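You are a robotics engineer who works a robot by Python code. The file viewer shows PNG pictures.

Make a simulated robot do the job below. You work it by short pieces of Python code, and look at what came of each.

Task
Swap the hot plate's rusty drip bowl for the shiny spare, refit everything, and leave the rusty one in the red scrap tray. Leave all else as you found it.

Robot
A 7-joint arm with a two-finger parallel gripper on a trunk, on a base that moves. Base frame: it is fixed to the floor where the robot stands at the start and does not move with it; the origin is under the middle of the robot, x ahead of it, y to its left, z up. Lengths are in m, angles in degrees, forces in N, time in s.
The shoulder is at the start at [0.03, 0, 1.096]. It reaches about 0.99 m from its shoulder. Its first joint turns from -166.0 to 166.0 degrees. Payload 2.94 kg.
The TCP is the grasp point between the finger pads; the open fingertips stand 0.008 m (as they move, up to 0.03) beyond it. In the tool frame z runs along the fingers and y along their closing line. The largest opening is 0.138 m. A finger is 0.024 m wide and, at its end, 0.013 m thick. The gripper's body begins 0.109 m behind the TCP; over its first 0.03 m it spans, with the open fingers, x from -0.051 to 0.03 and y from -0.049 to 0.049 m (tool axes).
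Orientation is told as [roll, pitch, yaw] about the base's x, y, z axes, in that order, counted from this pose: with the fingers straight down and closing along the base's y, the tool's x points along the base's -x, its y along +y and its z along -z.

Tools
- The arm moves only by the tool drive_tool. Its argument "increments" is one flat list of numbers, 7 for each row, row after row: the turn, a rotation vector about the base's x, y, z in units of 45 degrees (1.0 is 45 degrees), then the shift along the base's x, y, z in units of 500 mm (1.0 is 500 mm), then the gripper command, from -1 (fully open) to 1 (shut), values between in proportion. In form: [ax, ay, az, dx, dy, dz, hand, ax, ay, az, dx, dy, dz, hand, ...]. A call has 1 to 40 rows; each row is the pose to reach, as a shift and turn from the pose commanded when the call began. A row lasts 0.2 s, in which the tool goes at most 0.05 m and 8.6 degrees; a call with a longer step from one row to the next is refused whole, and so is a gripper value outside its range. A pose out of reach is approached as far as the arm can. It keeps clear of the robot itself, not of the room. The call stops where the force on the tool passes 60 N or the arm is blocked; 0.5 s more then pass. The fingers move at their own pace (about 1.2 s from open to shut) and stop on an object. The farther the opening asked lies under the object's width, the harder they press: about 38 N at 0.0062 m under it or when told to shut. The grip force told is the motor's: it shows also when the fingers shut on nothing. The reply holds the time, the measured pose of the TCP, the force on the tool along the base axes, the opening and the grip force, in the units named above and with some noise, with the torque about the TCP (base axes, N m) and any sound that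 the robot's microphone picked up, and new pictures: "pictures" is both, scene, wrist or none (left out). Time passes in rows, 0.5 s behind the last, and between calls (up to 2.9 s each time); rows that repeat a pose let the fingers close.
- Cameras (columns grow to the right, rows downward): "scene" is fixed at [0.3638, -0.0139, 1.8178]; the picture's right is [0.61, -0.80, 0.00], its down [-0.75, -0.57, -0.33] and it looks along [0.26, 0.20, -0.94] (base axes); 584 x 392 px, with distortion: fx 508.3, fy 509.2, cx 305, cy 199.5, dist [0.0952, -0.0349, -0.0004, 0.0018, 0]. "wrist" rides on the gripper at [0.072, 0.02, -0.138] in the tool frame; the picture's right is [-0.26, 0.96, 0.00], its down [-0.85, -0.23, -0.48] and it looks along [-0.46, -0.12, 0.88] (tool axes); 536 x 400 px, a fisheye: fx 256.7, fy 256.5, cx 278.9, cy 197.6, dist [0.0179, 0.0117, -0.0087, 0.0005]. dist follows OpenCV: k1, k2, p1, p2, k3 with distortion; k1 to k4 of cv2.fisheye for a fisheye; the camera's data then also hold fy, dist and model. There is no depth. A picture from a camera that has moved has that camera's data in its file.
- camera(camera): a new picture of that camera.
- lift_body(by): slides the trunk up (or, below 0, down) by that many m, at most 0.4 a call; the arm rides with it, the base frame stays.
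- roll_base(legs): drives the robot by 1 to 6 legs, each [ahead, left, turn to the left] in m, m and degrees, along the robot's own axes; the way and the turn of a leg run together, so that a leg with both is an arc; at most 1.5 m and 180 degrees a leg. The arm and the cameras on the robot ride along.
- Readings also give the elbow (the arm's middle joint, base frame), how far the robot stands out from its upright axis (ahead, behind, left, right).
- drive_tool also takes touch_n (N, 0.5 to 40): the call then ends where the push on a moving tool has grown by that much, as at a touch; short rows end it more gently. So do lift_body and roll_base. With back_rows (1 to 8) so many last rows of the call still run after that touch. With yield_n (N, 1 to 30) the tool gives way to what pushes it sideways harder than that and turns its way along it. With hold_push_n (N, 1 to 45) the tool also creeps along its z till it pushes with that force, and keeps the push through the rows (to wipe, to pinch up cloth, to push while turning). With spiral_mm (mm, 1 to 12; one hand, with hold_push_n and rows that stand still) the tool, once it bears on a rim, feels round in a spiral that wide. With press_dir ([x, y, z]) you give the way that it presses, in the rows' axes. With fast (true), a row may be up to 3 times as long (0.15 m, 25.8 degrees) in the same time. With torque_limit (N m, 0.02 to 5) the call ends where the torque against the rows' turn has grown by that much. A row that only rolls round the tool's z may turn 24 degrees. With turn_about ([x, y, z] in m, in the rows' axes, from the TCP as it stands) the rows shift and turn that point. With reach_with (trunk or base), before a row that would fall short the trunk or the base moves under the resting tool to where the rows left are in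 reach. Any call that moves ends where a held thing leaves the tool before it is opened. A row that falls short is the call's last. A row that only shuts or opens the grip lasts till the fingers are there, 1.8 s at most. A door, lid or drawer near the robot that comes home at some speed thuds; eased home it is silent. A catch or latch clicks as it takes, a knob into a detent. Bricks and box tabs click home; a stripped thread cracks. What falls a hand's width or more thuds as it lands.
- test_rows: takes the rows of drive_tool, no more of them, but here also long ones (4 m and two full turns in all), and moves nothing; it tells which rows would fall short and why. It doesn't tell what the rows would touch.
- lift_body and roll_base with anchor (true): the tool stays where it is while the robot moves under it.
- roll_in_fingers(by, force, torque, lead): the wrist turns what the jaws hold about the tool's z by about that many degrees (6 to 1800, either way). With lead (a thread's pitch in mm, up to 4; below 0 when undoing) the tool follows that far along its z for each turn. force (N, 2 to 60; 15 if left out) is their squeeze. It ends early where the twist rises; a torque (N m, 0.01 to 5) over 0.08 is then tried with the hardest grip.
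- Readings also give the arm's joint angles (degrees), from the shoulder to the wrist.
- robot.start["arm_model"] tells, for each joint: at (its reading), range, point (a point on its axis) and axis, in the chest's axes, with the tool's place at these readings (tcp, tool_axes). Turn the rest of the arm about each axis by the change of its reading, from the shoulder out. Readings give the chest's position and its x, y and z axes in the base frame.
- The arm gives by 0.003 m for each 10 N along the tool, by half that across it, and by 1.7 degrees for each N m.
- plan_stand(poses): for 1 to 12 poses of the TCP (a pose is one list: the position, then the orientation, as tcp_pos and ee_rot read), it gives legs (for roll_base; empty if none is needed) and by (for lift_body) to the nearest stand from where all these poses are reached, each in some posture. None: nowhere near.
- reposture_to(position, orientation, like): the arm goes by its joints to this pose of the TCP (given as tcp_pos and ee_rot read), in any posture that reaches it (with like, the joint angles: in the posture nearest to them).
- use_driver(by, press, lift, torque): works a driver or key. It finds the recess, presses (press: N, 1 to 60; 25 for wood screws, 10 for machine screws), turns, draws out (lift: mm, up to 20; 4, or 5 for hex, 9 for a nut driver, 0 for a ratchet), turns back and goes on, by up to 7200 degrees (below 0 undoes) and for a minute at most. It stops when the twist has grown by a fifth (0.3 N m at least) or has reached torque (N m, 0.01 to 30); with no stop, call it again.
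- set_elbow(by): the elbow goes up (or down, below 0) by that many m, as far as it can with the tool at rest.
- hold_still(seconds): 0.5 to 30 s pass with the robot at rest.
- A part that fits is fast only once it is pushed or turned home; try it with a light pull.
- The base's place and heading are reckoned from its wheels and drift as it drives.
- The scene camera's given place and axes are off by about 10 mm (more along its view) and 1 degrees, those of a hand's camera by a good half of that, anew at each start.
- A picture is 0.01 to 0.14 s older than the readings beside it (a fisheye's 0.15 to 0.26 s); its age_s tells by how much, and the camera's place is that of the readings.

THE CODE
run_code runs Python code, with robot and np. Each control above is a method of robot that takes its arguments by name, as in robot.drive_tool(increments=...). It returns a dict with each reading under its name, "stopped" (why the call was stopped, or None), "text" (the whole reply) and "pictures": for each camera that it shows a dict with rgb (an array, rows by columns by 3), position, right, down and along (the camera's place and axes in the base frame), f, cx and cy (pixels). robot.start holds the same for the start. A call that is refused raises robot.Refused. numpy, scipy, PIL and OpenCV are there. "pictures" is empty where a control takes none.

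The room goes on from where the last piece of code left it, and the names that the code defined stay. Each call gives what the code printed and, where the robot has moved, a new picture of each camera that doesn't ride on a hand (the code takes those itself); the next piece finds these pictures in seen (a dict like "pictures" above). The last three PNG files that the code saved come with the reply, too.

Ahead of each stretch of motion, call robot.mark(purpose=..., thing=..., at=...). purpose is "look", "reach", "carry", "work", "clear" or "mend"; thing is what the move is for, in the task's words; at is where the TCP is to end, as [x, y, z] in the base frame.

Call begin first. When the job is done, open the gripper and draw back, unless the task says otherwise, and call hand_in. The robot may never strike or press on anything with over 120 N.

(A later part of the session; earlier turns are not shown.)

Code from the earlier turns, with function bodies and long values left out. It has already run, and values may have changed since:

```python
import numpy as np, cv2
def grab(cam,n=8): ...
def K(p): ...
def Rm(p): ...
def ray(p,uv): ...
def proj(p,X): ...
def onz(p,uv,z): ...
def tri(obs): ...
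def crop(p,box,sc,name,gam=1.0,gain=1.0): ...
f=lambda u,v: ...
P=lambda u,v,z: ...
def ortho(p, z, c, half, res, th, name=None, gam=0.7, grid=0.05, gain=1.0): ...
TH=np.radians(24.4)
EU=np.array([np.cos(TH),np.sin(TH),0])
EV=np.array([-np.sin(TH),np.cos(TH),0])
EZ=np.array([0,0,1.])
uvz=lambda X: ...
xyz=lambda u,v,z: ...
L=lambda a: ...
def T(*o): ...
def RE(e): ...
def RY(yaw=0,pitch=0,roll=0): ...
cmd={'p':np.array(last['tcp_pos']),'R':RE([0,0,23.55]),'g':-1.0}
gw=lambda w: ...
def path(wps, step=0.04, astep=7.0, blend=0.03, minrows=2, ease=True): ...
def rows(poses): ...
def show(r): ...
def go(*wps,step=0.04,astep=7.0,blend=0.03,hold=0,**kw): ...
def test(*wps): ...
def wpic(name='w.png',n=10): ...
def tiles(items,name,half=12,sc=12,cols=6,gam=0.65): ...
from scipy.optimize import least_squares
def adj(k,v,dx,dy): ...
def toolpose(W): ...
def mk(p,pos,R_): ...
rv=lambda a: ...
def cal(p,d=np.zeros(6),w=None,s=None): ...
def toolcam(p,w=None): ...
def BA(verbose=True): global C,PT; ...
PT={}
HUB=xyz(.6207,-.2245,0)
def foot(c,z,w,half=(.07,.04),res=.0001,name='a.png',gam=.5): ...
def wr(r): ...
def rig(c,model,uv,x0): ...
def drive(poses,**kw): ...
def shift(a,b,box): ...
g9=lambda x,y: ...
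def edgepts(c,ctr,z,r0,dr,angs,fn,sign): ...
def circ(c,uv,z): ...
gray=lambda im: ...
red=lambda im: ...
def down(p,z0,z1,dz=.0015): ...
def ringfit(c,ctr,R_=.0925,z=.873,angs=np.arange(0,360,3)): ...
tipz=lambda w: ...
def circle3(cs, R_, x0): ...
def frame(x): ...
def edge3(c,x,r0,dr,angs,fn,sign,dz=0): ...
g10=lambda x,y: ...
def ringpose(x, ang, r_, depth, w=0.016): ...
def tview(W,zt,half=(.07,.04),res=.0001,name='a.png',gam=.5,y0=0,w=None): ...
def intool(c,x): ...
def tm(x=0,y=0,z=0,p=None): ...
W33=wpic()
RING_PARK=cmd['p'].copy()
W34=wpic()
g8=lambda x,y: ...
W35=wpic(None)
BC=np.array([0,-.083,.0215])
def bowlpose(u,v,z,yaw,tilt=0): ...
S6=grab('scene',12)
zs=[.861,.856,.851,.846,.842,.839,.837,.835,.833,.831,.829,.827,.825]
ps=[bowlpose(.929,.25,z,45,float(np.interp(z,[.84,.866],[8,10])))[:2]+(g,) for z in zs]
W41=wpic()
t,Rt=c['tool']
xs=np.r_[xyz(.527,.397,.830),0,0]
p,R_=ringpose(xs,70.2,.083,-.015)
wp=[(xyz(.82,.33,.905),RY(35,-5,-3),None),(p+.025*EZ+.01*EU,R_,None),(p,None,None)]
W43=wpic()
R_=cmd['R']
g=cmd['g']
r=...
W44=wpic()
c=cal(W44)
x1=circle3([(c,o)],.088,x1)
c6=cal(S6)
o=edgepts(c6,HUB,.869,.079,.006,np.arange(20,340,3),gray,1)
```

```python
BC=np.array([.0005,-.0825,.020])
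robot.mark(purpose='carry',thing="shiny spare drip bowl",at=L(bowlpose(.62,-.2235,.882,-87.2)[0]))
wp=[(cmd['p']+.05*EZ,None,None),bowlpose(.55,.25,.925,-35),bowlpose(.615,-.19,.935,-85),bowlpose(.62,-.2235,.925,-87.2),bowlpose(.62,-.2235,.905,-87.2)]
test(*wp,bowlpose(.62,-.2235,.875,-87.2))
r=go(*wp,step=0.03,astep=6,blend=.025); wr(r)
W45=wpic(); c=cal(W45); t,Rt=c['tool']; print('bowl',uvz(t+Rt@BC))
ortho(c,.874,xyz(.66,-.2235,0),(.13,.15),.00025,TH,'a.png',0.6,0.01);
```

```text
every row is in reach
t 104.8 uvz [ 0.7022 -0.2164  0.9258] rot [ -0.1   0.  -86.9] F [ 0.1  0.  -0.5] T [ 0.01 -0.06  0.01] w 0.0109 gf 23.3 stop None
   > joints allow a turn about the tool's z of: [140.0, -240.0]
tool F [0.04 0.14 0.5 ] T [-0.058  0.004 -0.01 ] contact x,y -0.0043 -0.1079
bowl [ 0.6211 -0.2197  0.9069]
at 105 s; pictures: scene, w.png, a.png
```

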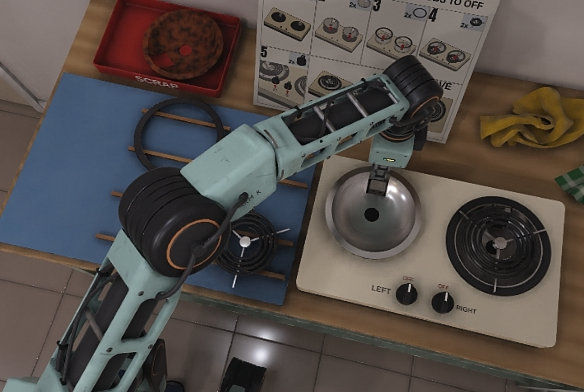

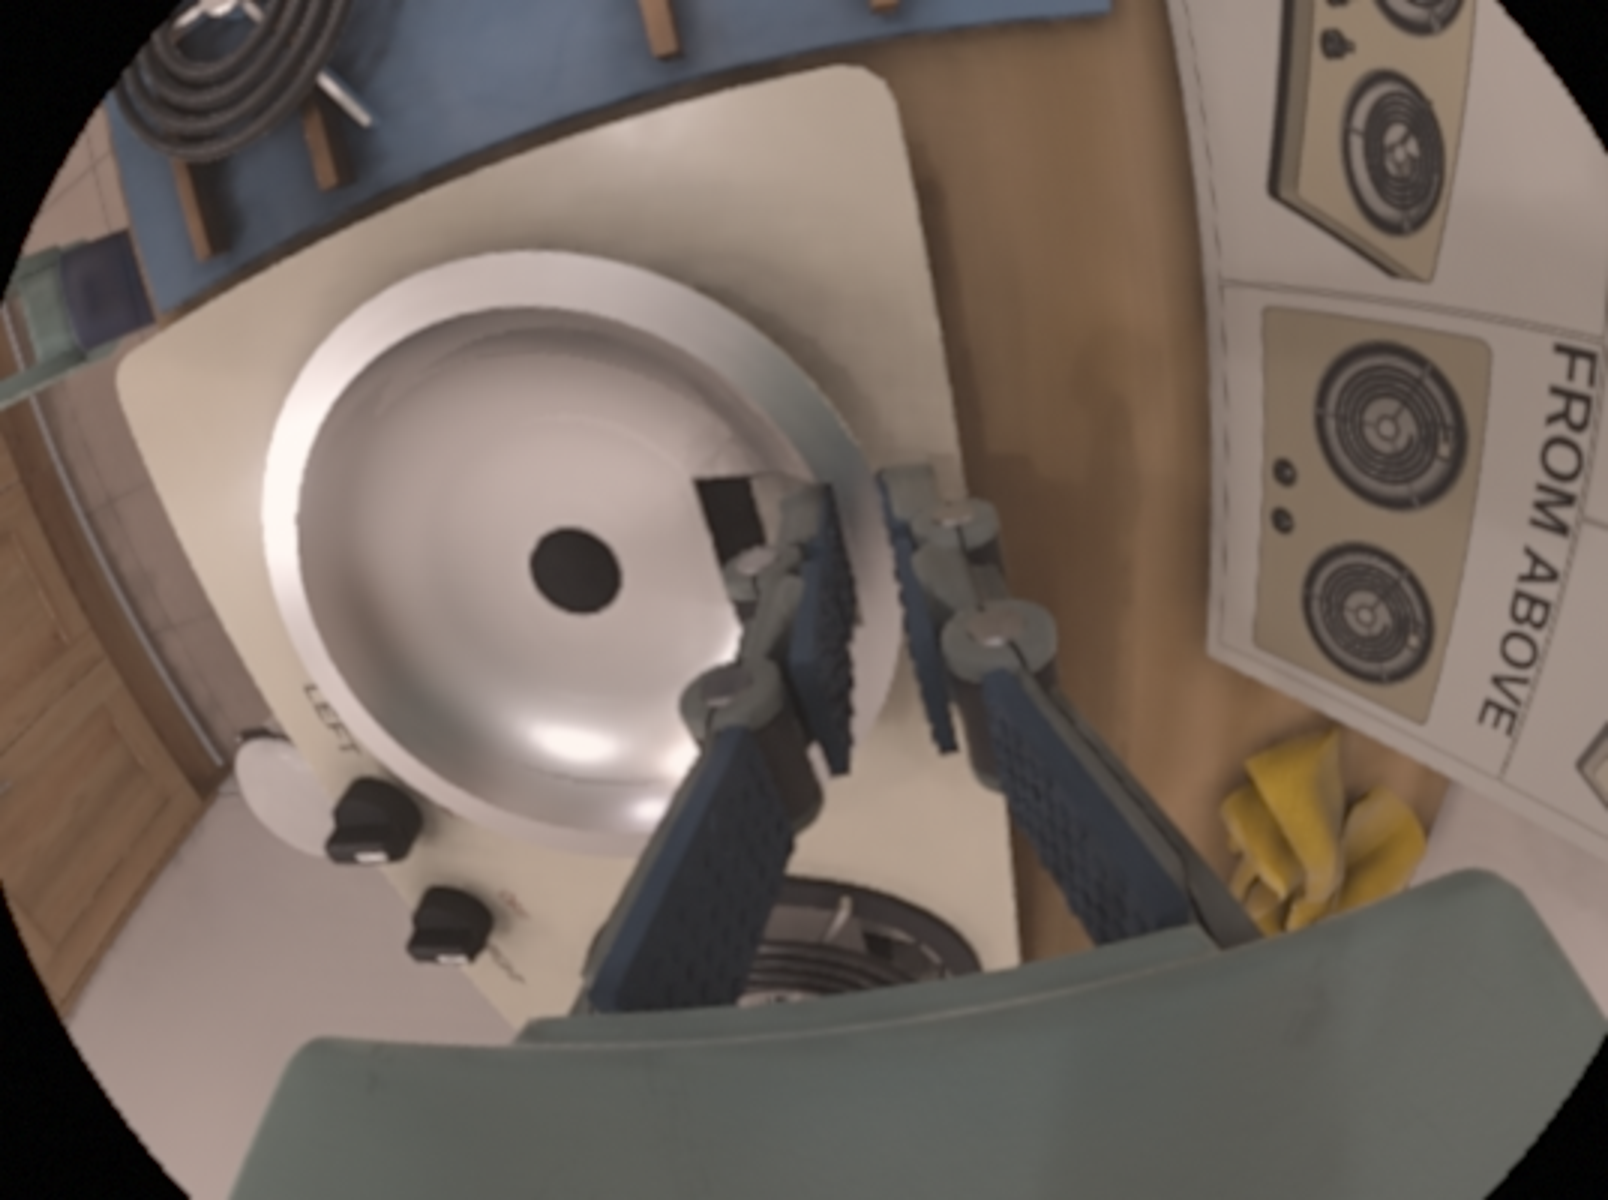

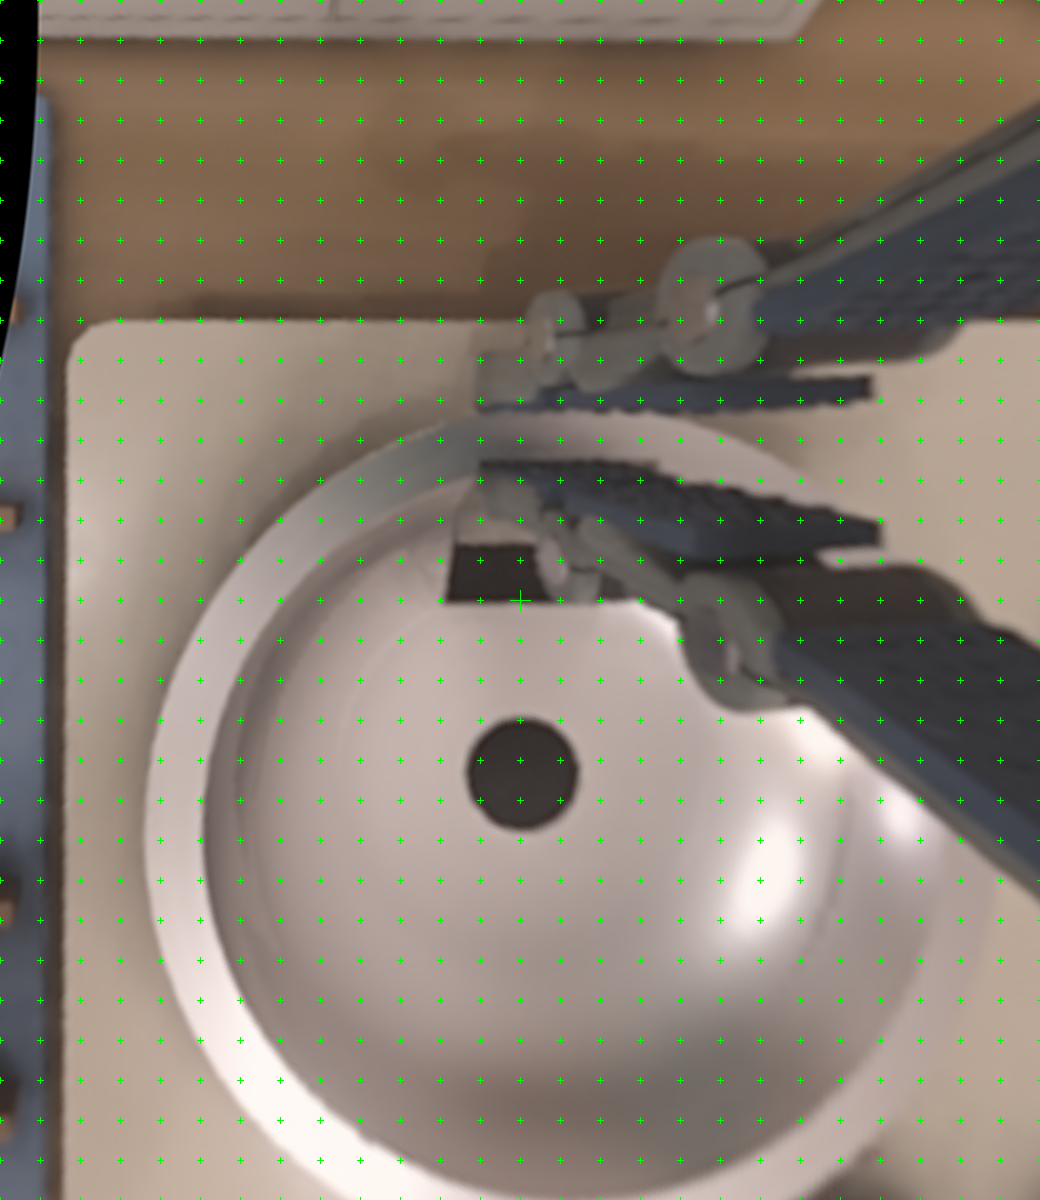

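```python
def locate(W,obs,pr=True):
    ks=list(obs); X=np.array([PT[k] for k in ks]); uv=np.array([f(*obs[k]) for k in ks])
    s=least_squares(lambda d:np.r_[(proj(cal(W,d),X)-uv).ravel()/.4,d[:3]/.003,d[3:]/.003],np.zeros(6),loss='soft_l1',x_scale=.001)
    if pr: print('corr',uvz(s.x[:3]),np.degrees(s.x[3:]).round(2),dict(zip(ks,np.linalg.norm(s.fun[:-6].reshape(-1,2)*.4,axis=1).round(1).tolist())))
    return cal(W,s.x)
c=locate(W45,{'cardA':(1387,426),'cardB':(1366,615),'knobL':(370,857),'knobR':(452,959),'offR':(512,905),'c1R':(329,186),'c2R':(203,257),'c3R':(668,56),'c4R':(884,11)})
t,Rt=c['tool']; print('tool',uvz(t),'cmd',uvz(cmd['p']),'bowl',uvz(t+Rt@BC))
print(uvz(onz(c,[f(576,570),f(694,478)],t[2]-.044)),uvz(onz(c,[f(750,480),f(762,535)],.874)))
cs=cal(grab('scene',10)); crop(cs,(312,150,432,270),9,'b.png',0.6)
```

```text
corr [ 0.0006 -0.0015 -0.0007] [ 0.06 -0.89 -0.06] {'cardA': 0.1, 'cardB': 0.4, 'knobL': 0.1, 'knobR': 0.1, 'offR': 0.1, 'c1R': 0.4, 'c2R': 1.1, 'c3R': 1.4, 'c4R': 3.1}
tool [ 0.7041 -0.2172  0.9259] cmd [ 0.7024 -0.22    0.925 ] bowl [ 0.622  -0.2212  0.905 ]
[[ 0.6234 -0.2212  0.8819]
 [ 0.6636 -0.2031  0.8819]] [[ 0.6759 -0.2095  0.874 ]
 [ 0.6751 -0.2257  0.874 ]]
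at 105 s; pictures: b.png
```

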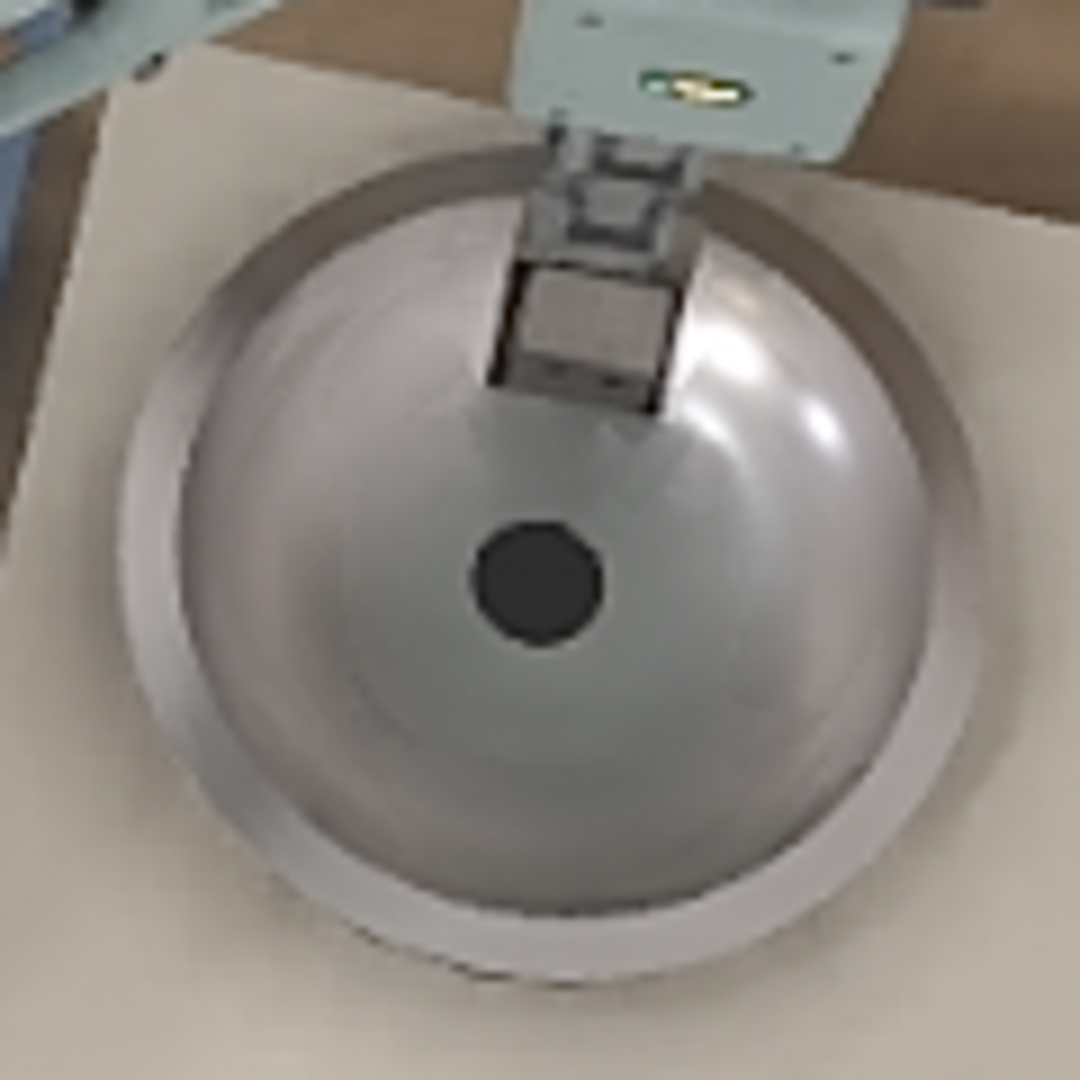

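```python
print(uvz(onz(cs,[(312+538.5/9-.5,150+583.5/9-.5),(312+486.5/9-.5,150+385.5/9-.5),(312+660.5/9-.5,150+420.5/9-.5)],.882)))
p=cmd['p']+xyz(-.0015,-.0013,0)
r=drive(down(p,.922,.910,.003)+down(p,.908,.898,.0015),touch_n=2); wr(r)
W46=wpic(); c=cal(W46); t,Rt=c['tool']; print('bowl',uvz(t+Rt@BC))
cs=cal(grab('scene',10)); crop(cs,(312,160,432,280),9,'b.png',0.6)
```

```text
[[ 0.6209 -0.2214  0.882 ]
 [ 0.6614 -0.2028  0.882 ]
 [ 0.6618 -0.2398  0.882 ]]
t 107.6 uvz [ 0.7024 -0.2204  0.9048] rot [  0.1  -0.1 -87.1] F [-0.6  0.2 -0.6] T [ 0.   -0.11  0.  ] w 0.0109 gf 23.2 stop stopped in row 12: the force on the tool changed by as much as was asked; the commanded pose now lies on the row's line, as far along as the tool got
   > joints allow a turn about the tool's z of: [140.0, -240.0]
   > stopped in row 12: the force on the tool changed by as much as was asked; the commanded pose now lies on the row's line, as far along as the tool got
tool F [ 0.19 -0.58  0.6 ] T [-0.112 -0.001  0.   ] contact x,y 0.0123 -0.2173
bowl [ 0.6205 -0.224   0.8852]
at 108 s; pictures: scene, w.png, b.png
```

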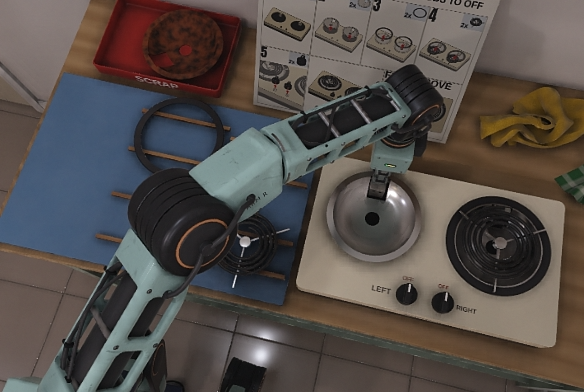

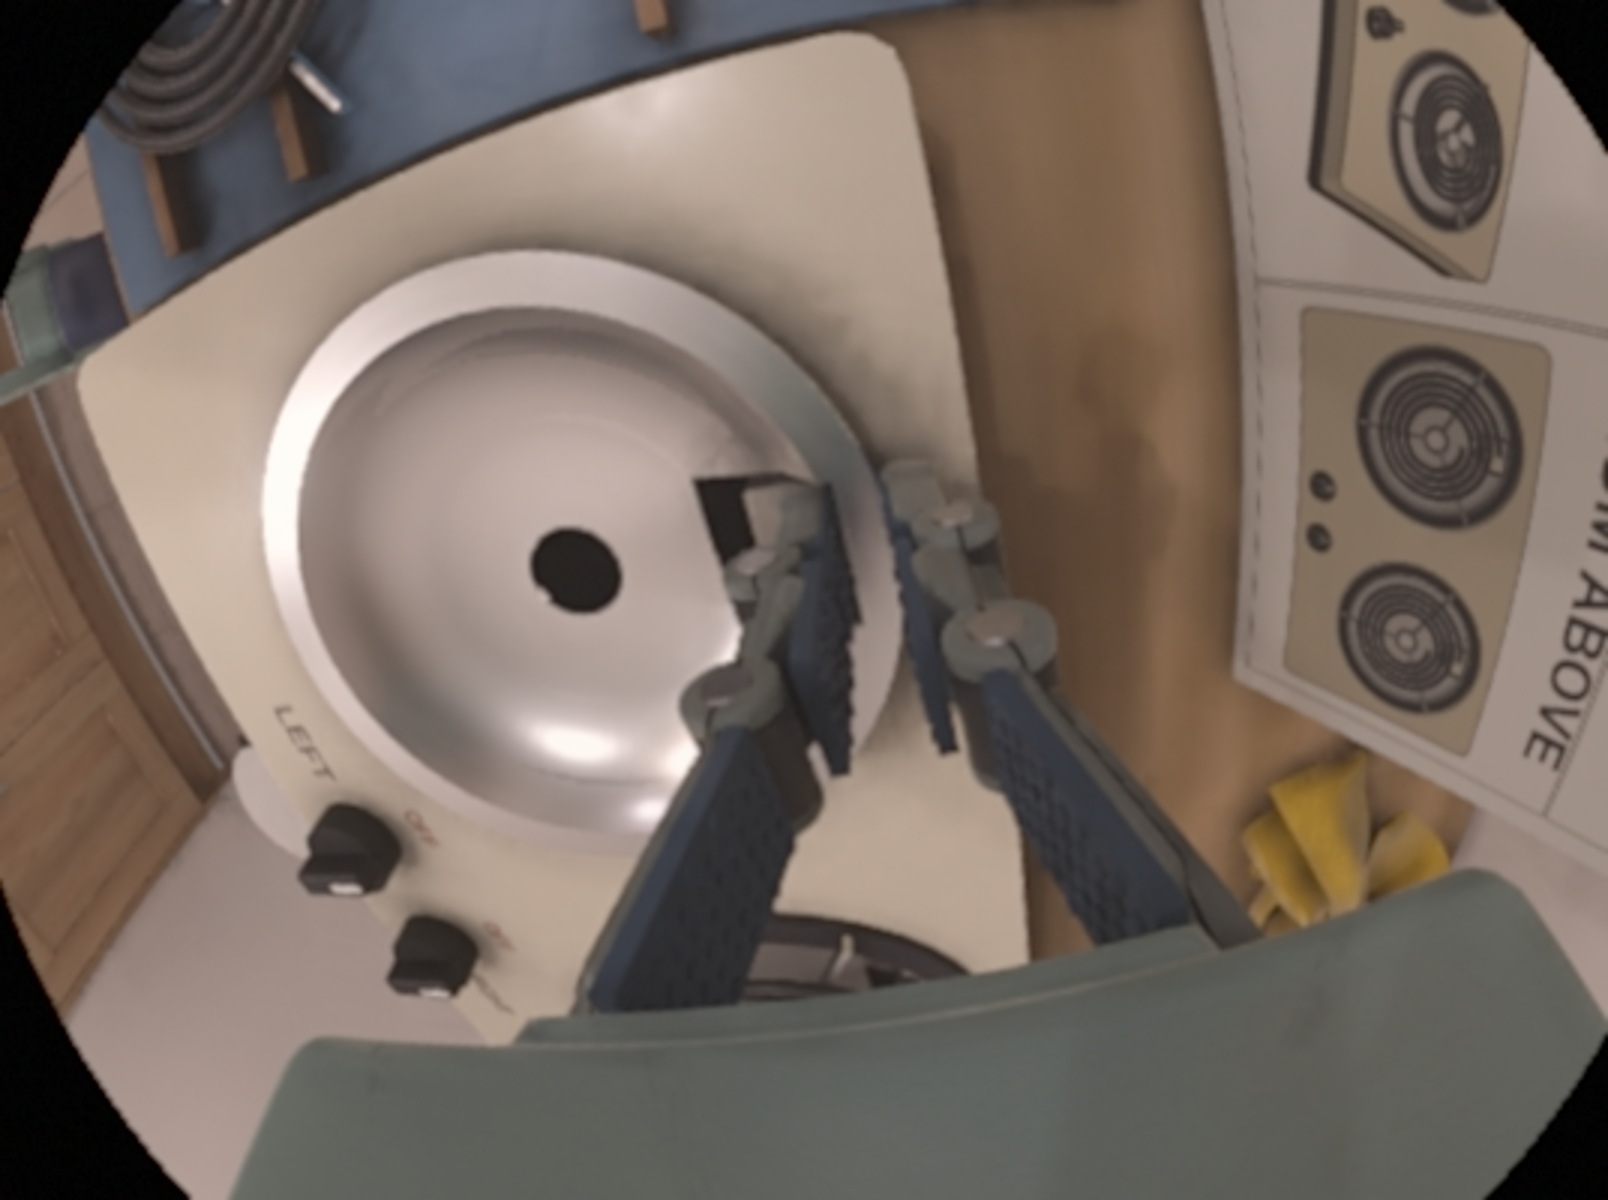

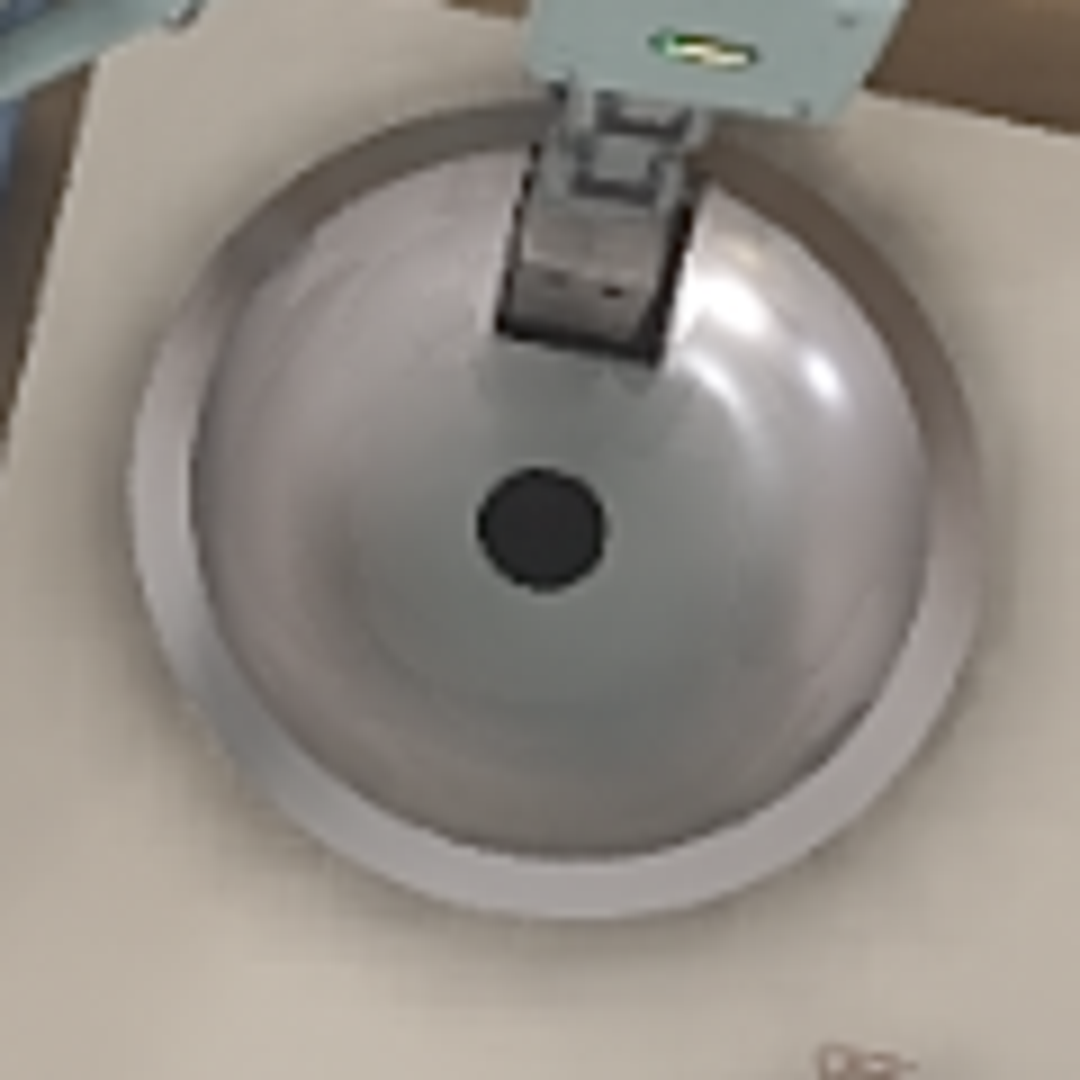

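```python
p=cmd['p']+.001*EZ+.0005*EV
robot.mark(purpose='clear',thing="shiny spare drip bowl",at=L(p+.03*EZ))
r=drive([(p,cmd['R'],cmd['g']),(p,cmd['R'],gw(.02)),(p,cmd['R'],gw(.02))])
r=go((p+.028*EZ,None,None),step=.012)
W47=wpic(); c=cal(W47)
ortho(c,.870,xyz(.62,-.2233,0),(.12,.12),.00022,TH,'a.png',0.8,0.01)
cs=cal(grab('scene',10)); crop(cs,(312,160,432,280),9,'b.png',0.6)
```

```text
t 108.4 uvz [ 0.7009 -0.2206  0.9068] rot [  0.1  -0.1 -87.1] F [-0.5 -0.4 -0.5] T [-0.01  0.   -0.01] w 0.0197 gf 0.0 stop None
   > mean force: [0.14, -0.21, 0.09]
   > joints allow a turn about the tool's z of: [140.0, -240.0]
t 109.9 uvz [ 0.6997 -0.2209  0.9341] rot [  0.1  -0.1 -87.1] F [ 0.2  0.  -1.1] T [ 0.01 -0.04 -0.02] w 0.0197 gf 0.1 stop None
   > joints allow a turn about the tool's z of: [140.0, -240.0]
at 110 s; pictures: scene, w.png, a.png, b.png
```

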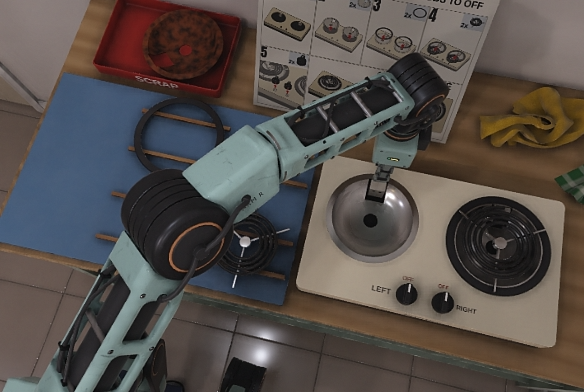

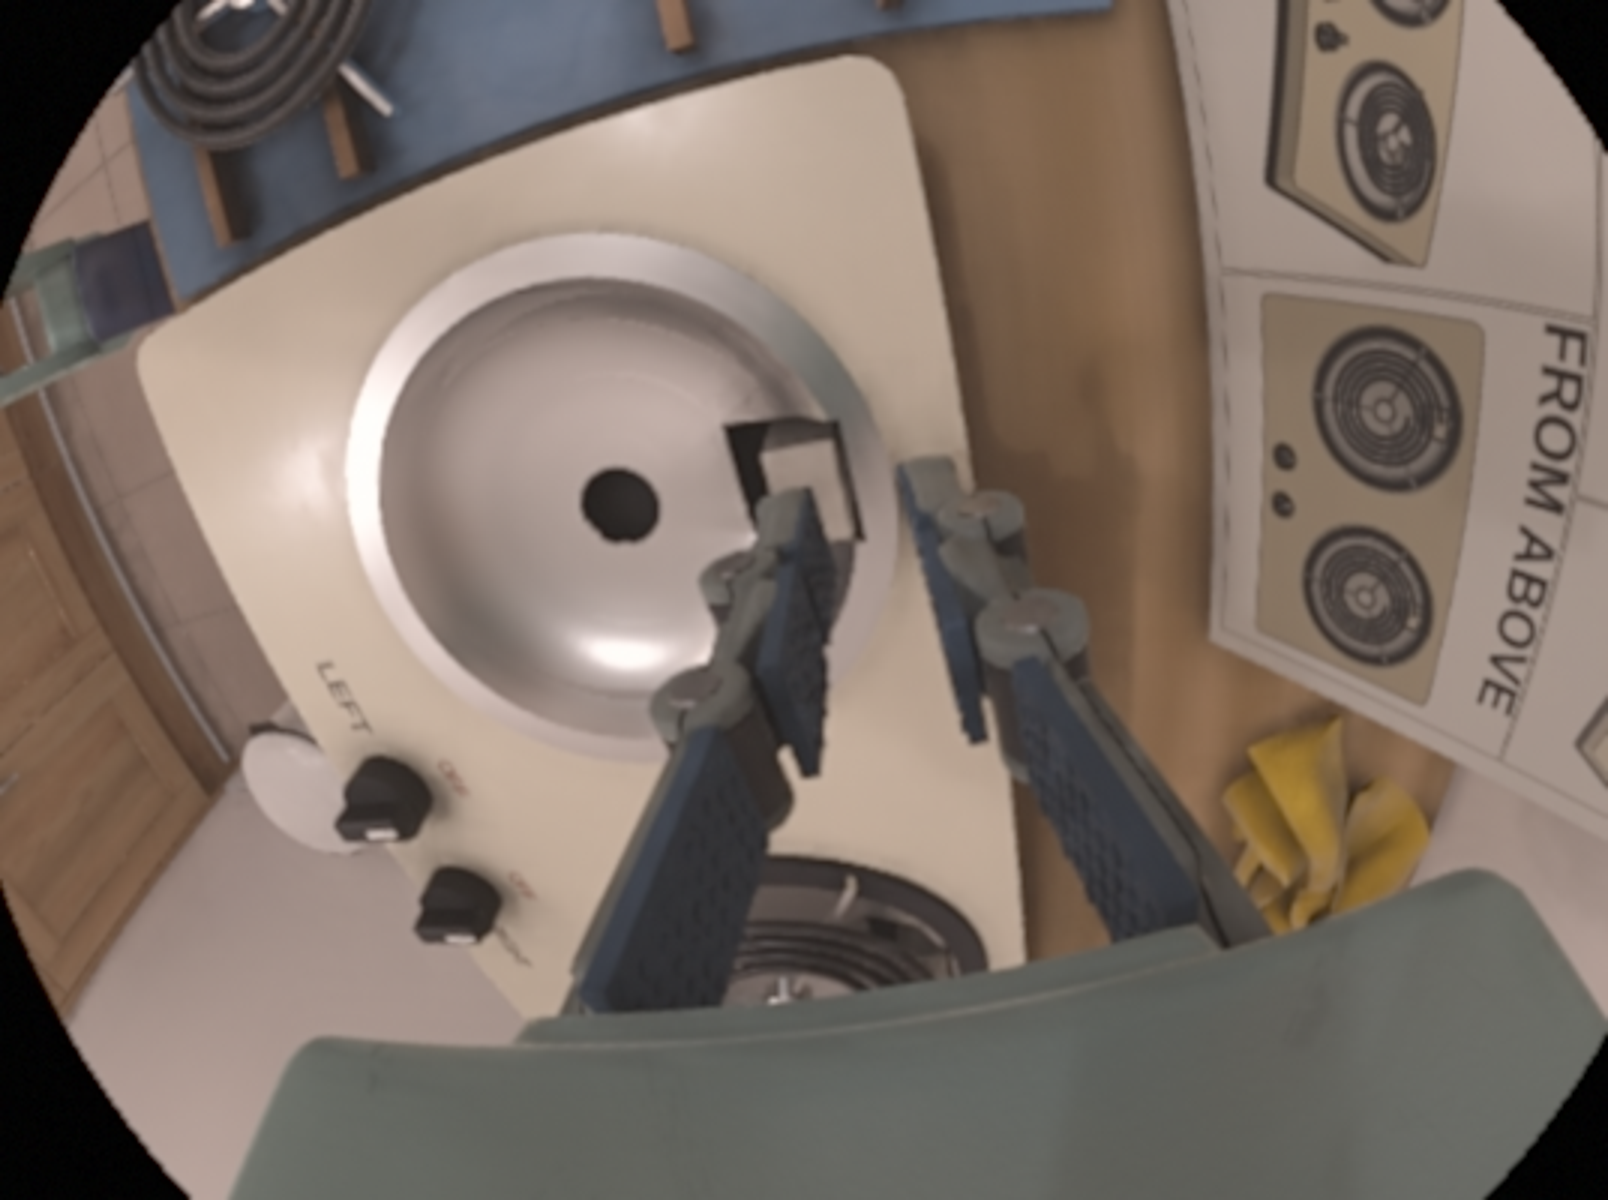

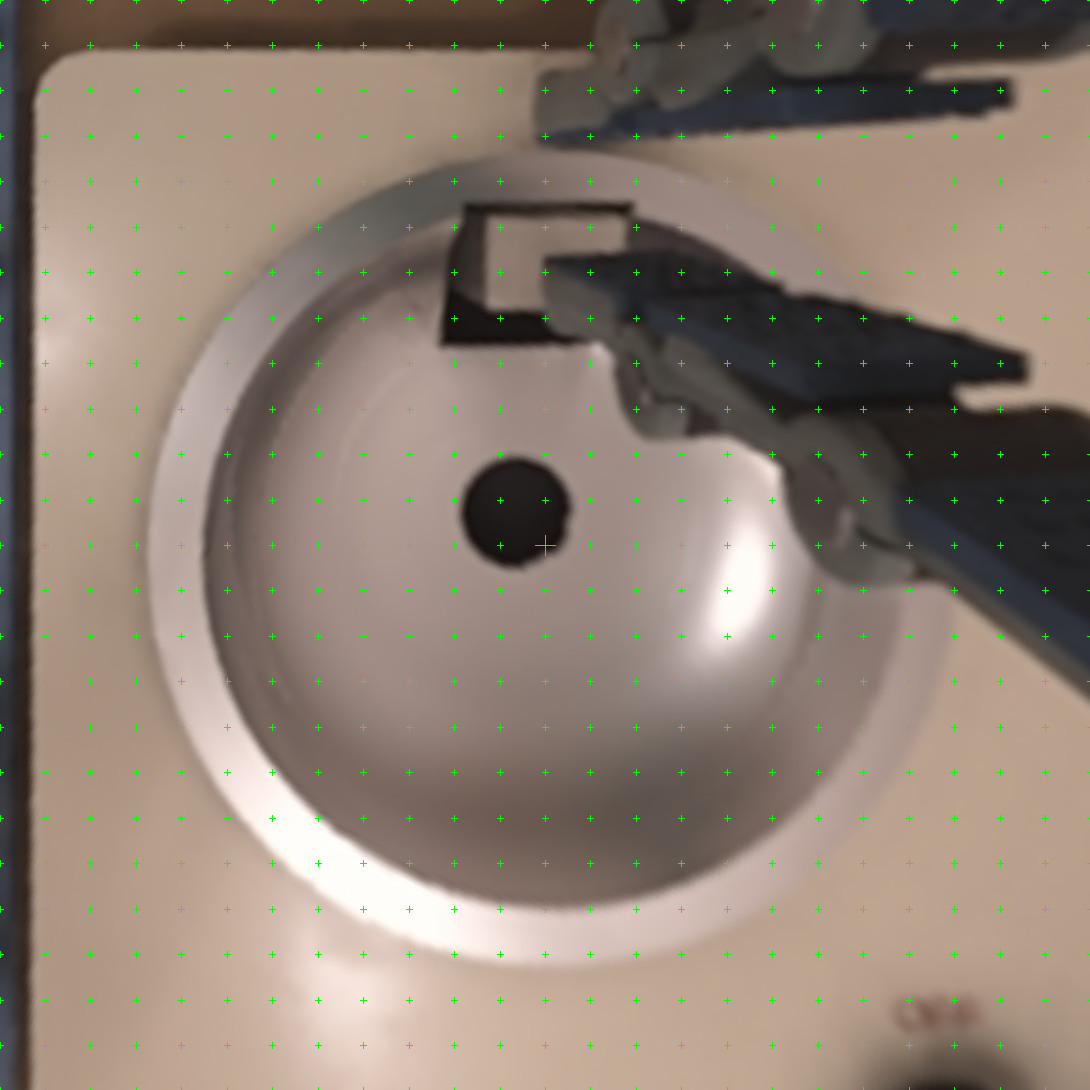

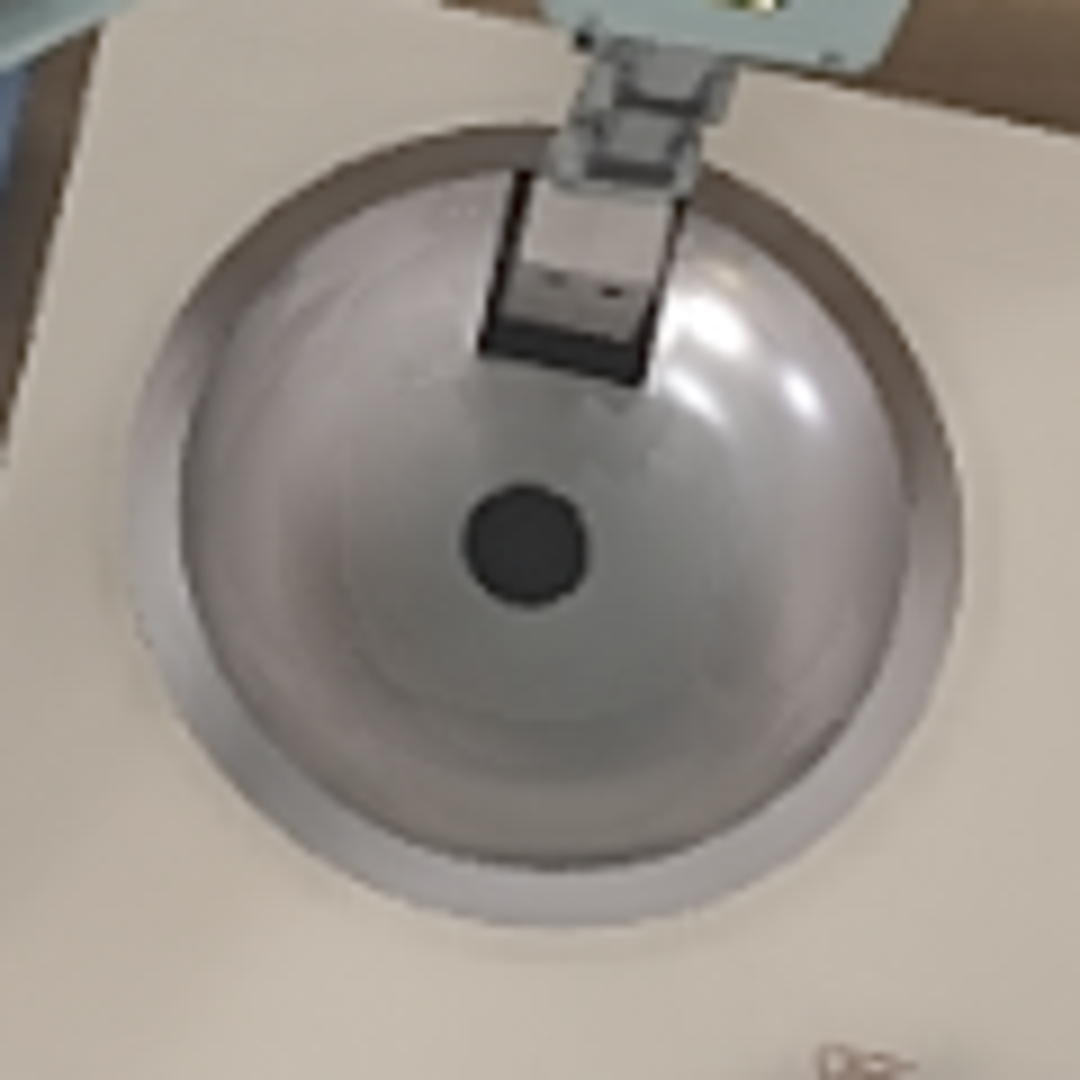

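```python
def ringtool(W,z0):
    c=cal(W); t,Rt=c['tool']; x=np.r_[t+Rt@np.array([0,-.0845,z0]),0,0]; yaw=np.degrees(np.arctan2(-Rt[0,1],Rt[1,1])-TH)
    x=circle3([(c,edge3(c,x,.0925,.005,np.r_[-125:-10:3,42:125:3,125:235:3]+yaw,gray,1))],.0925,x); intool(c,x); return x
for W in (W33,W34,W35): ringtool(W,.024)
robot.mark(purpose='reach',thing="trim ring",at=L(RING_PARK))
wp=[(xyz(.70,-.18,.945),RY(-80),None),(RING_PARK+.06*EZ-.02*EV,RY(0),gw(.027)),(RING_PARK+.022*EZ,None,None)]
r=go(*wp,step=0.038,blend=.02)
W48=wpic(); ringtool(W48,.046); tview(W48,.044);
```

```text
circle [0.7179 0.2005 0.8308] normal lean u,v [2.  0.3] med 0.00014
  in tool [ 0.0006 -0.0845  0.0221] lean [-1.9  0.5]
circle [0.7176 0.2014 0.8194] normal lean u,v [-0.1  0.3] med 0.00017
  in tool [ 0.0011 -0.0844  0.0218] lean [0.  0.5]
circle [0.7178 0.2014 0.8184] normal lean u,v [-0.5  0.3] med 0.00014
  in tool [ 0.001  -0.0844  0.0227] lean [0.5 0.5]
t 113.5 uvz [0.7167 0.2868 0.865 ] rot [ 0.3  0.  -0.2] F [-0.3 -0.5 -0.4] T [-0.   -0.03  0.01] w 0.0268 gf 0.2 stop None
   > joints allow a turn about the tool's z of: [190.0, -220.0]
circle [0.7175 0.2013 0.8196] normal lean u,v [-0.5  0.2] med 0.00011
  in tool [-0.0004 -0.0848  0.0457] lean [0.6 0.3]
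at 113 s; pictures: scene, w.png, a.png
```

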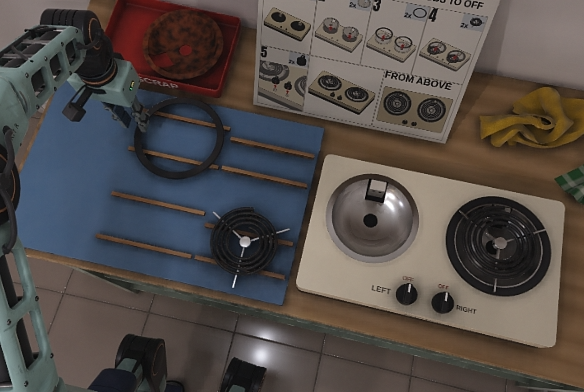

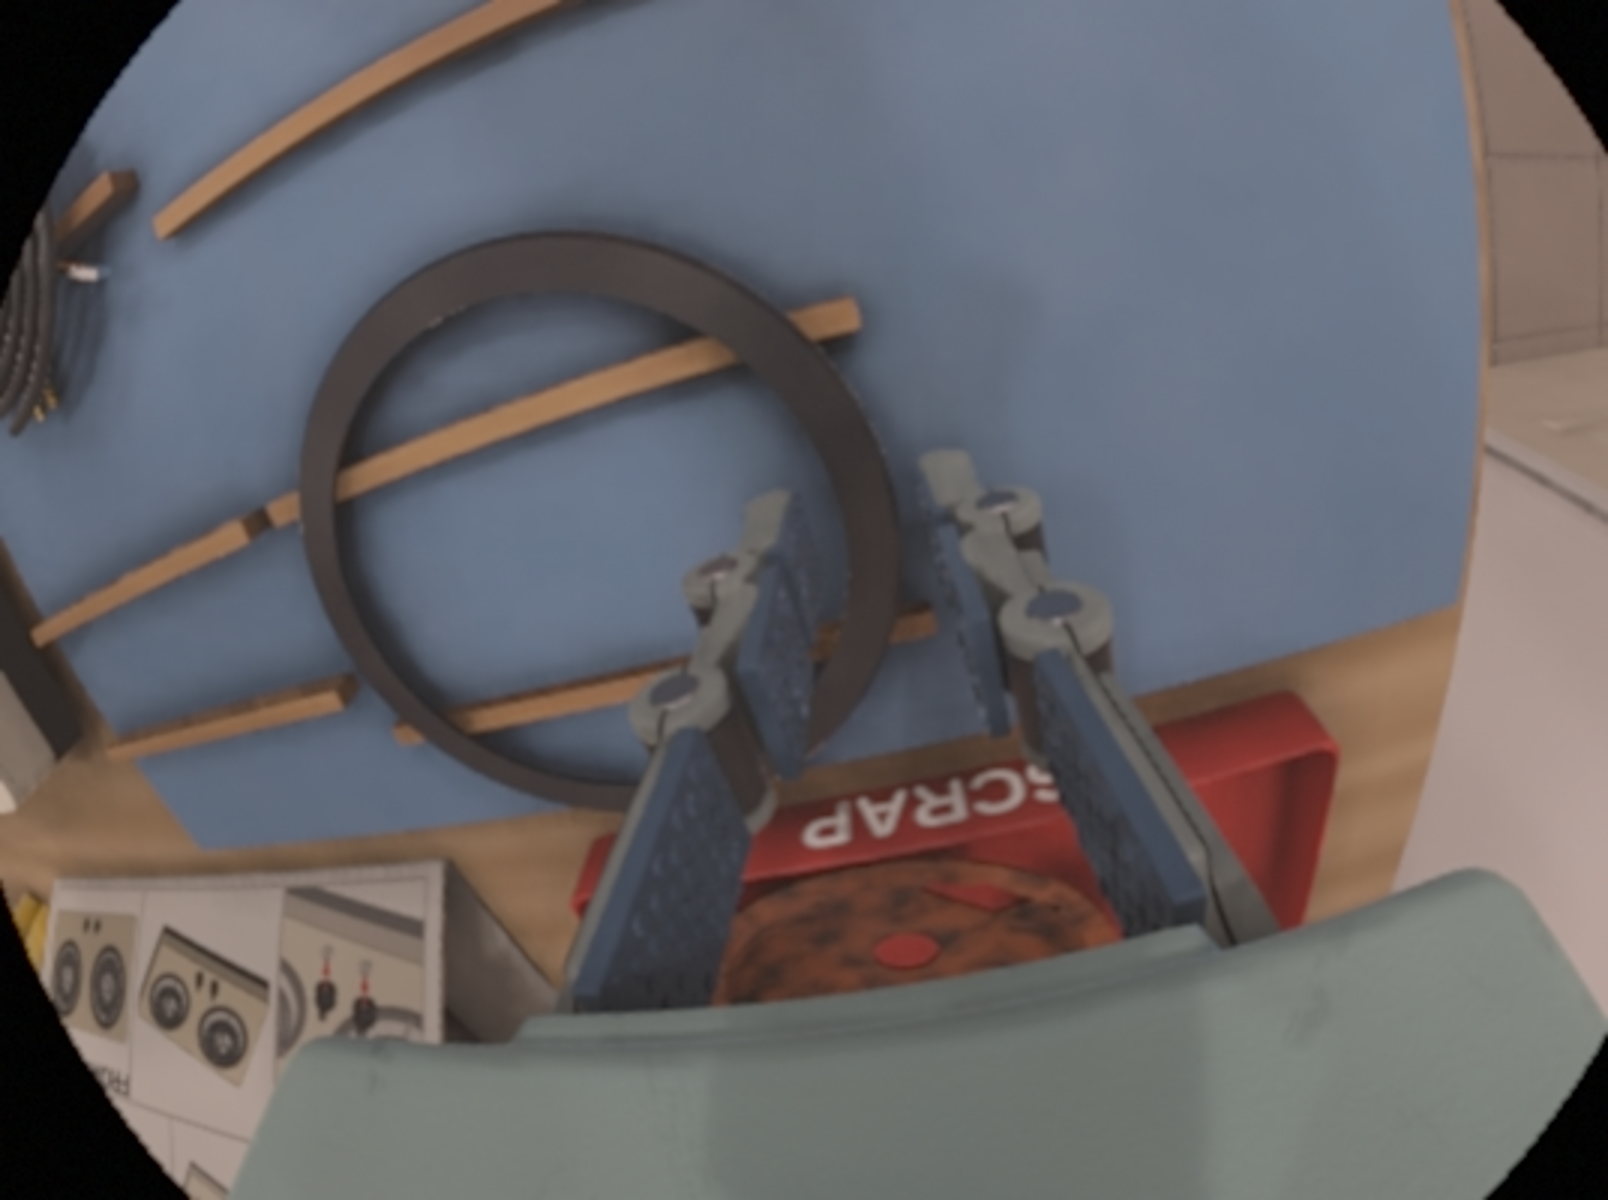

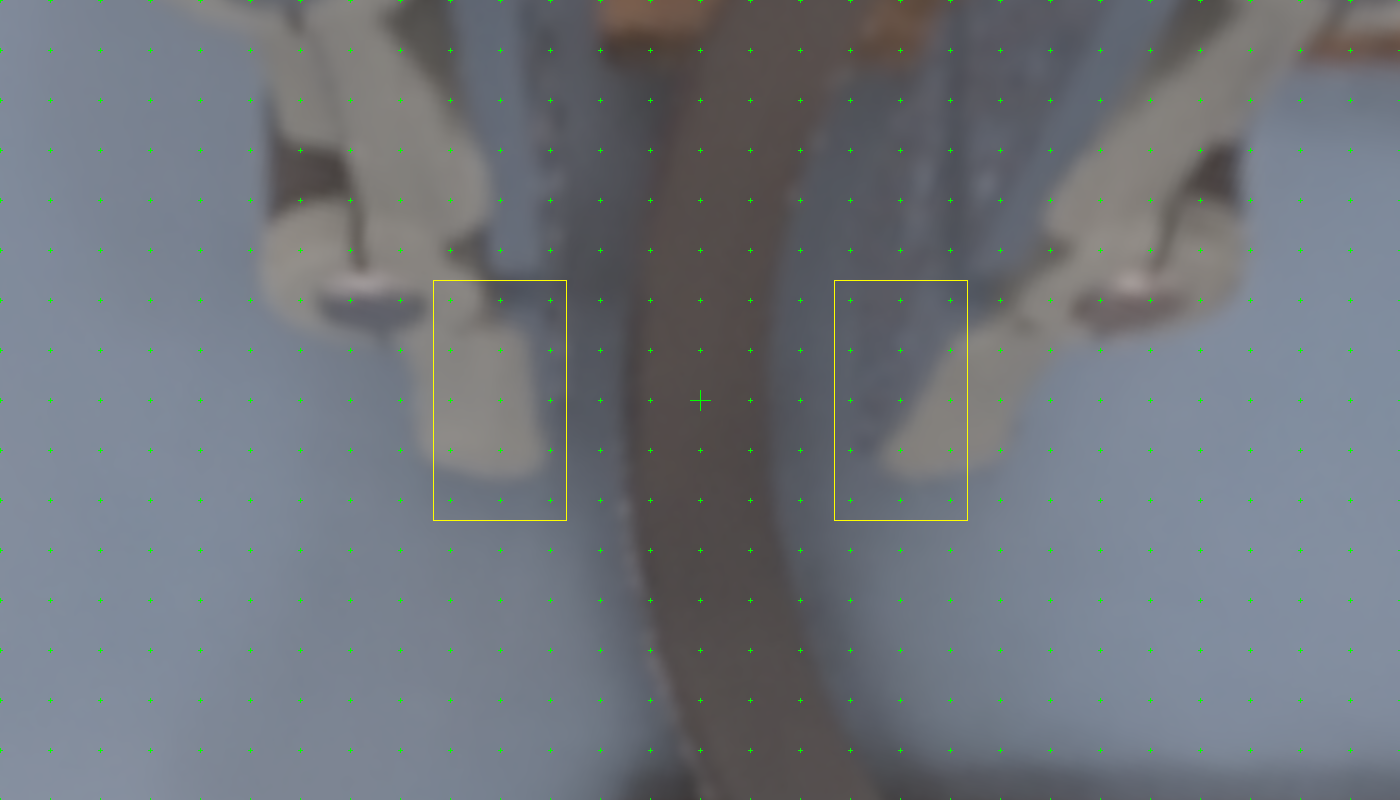

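```python
p=cmd['p']-.0238*EZ; R_=cmd['R']
r=drive(path([(p,None,None)],step=.008)+[(p,R_,gw(w)) for w in (.022,.0175,.0132,.0132,.0132)]); wr(r)
W49=wpic(None); ringtool(W49,.022)
if r['grasp_force']>7 and r['width']>.0155:
    RS=xyz(.620,-.2235+.0845,0)
    robot.mark(purpose='carry',thing="trim ring",at=L(RS+.90*EZ))
    r=go((p+.05*EZ,None,None),(xyz(.68,.10,.935),None,None),(RS+.935*EZ+.015*EV,None,None),(RS+.911*EZ,None,None),step=.028,blend=.02); wr(r)
    W50=wpic(); c=cal(W50); x1=ringtool(W50,.022)
    cs=cal(grab('scene',10)); crop(cs,(312,160,432,280),9,'b.png',0.6)
    ortho(c,.871,xyz(.62,-.2233,0),(.12,.12),.00022,TH,'a.png',0.7,0.01)
```

```text
t 116.1 uvz [0.7183 0.2849 0.8413] rot [0.3 0.1 0.3] F [ 0.1 -0.7 -0.1] T [-0.01  0.    0.05] w 0.0158 gf 13.6 stop None
   > mean force: [-0.07, 0.01, -0.01]
   > joints allow a turn about the tool's z of: [190.0, -220.0]
tool F [-0.11 -0.71  0.1 ] T [ 0.009  0.004 -0.05 ] contact x,y -0.0832 -0.1382
circle [0.7171 0.2006 0.819 ] normal lean u,v [-0.5  0.6] med 0.00013
  in tool [ 0.0011 -0.0846  0.0218] lean [0.7 0.8]
t 120.6 uvz [ 0.6182 -0.1403  0.9103] rot [ 0.   0.1 -0.2] F [-0.7 -0.9 -1.2] T [ 0.05 -0.02 -0.01] w 0.0158 gf 13.0 stop None
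   > joints allow a turn about the tool's z of: [240.0, -180.0]
tool F [ 0.72 -0.88  1.2 ] T [-0.046 -0.02   0.01 ] contact x,y 0.036 -0.0611
circle [ 0.6184 -0.2244  0.8894] normal lean u,v [-0.5  1.1] med 0.0001
  in tool [ 0.0011 -0.0845  0.0222] lean [0.7 1. ]
at 121 s; pictures: scene, w.png, b.png, a.png
```

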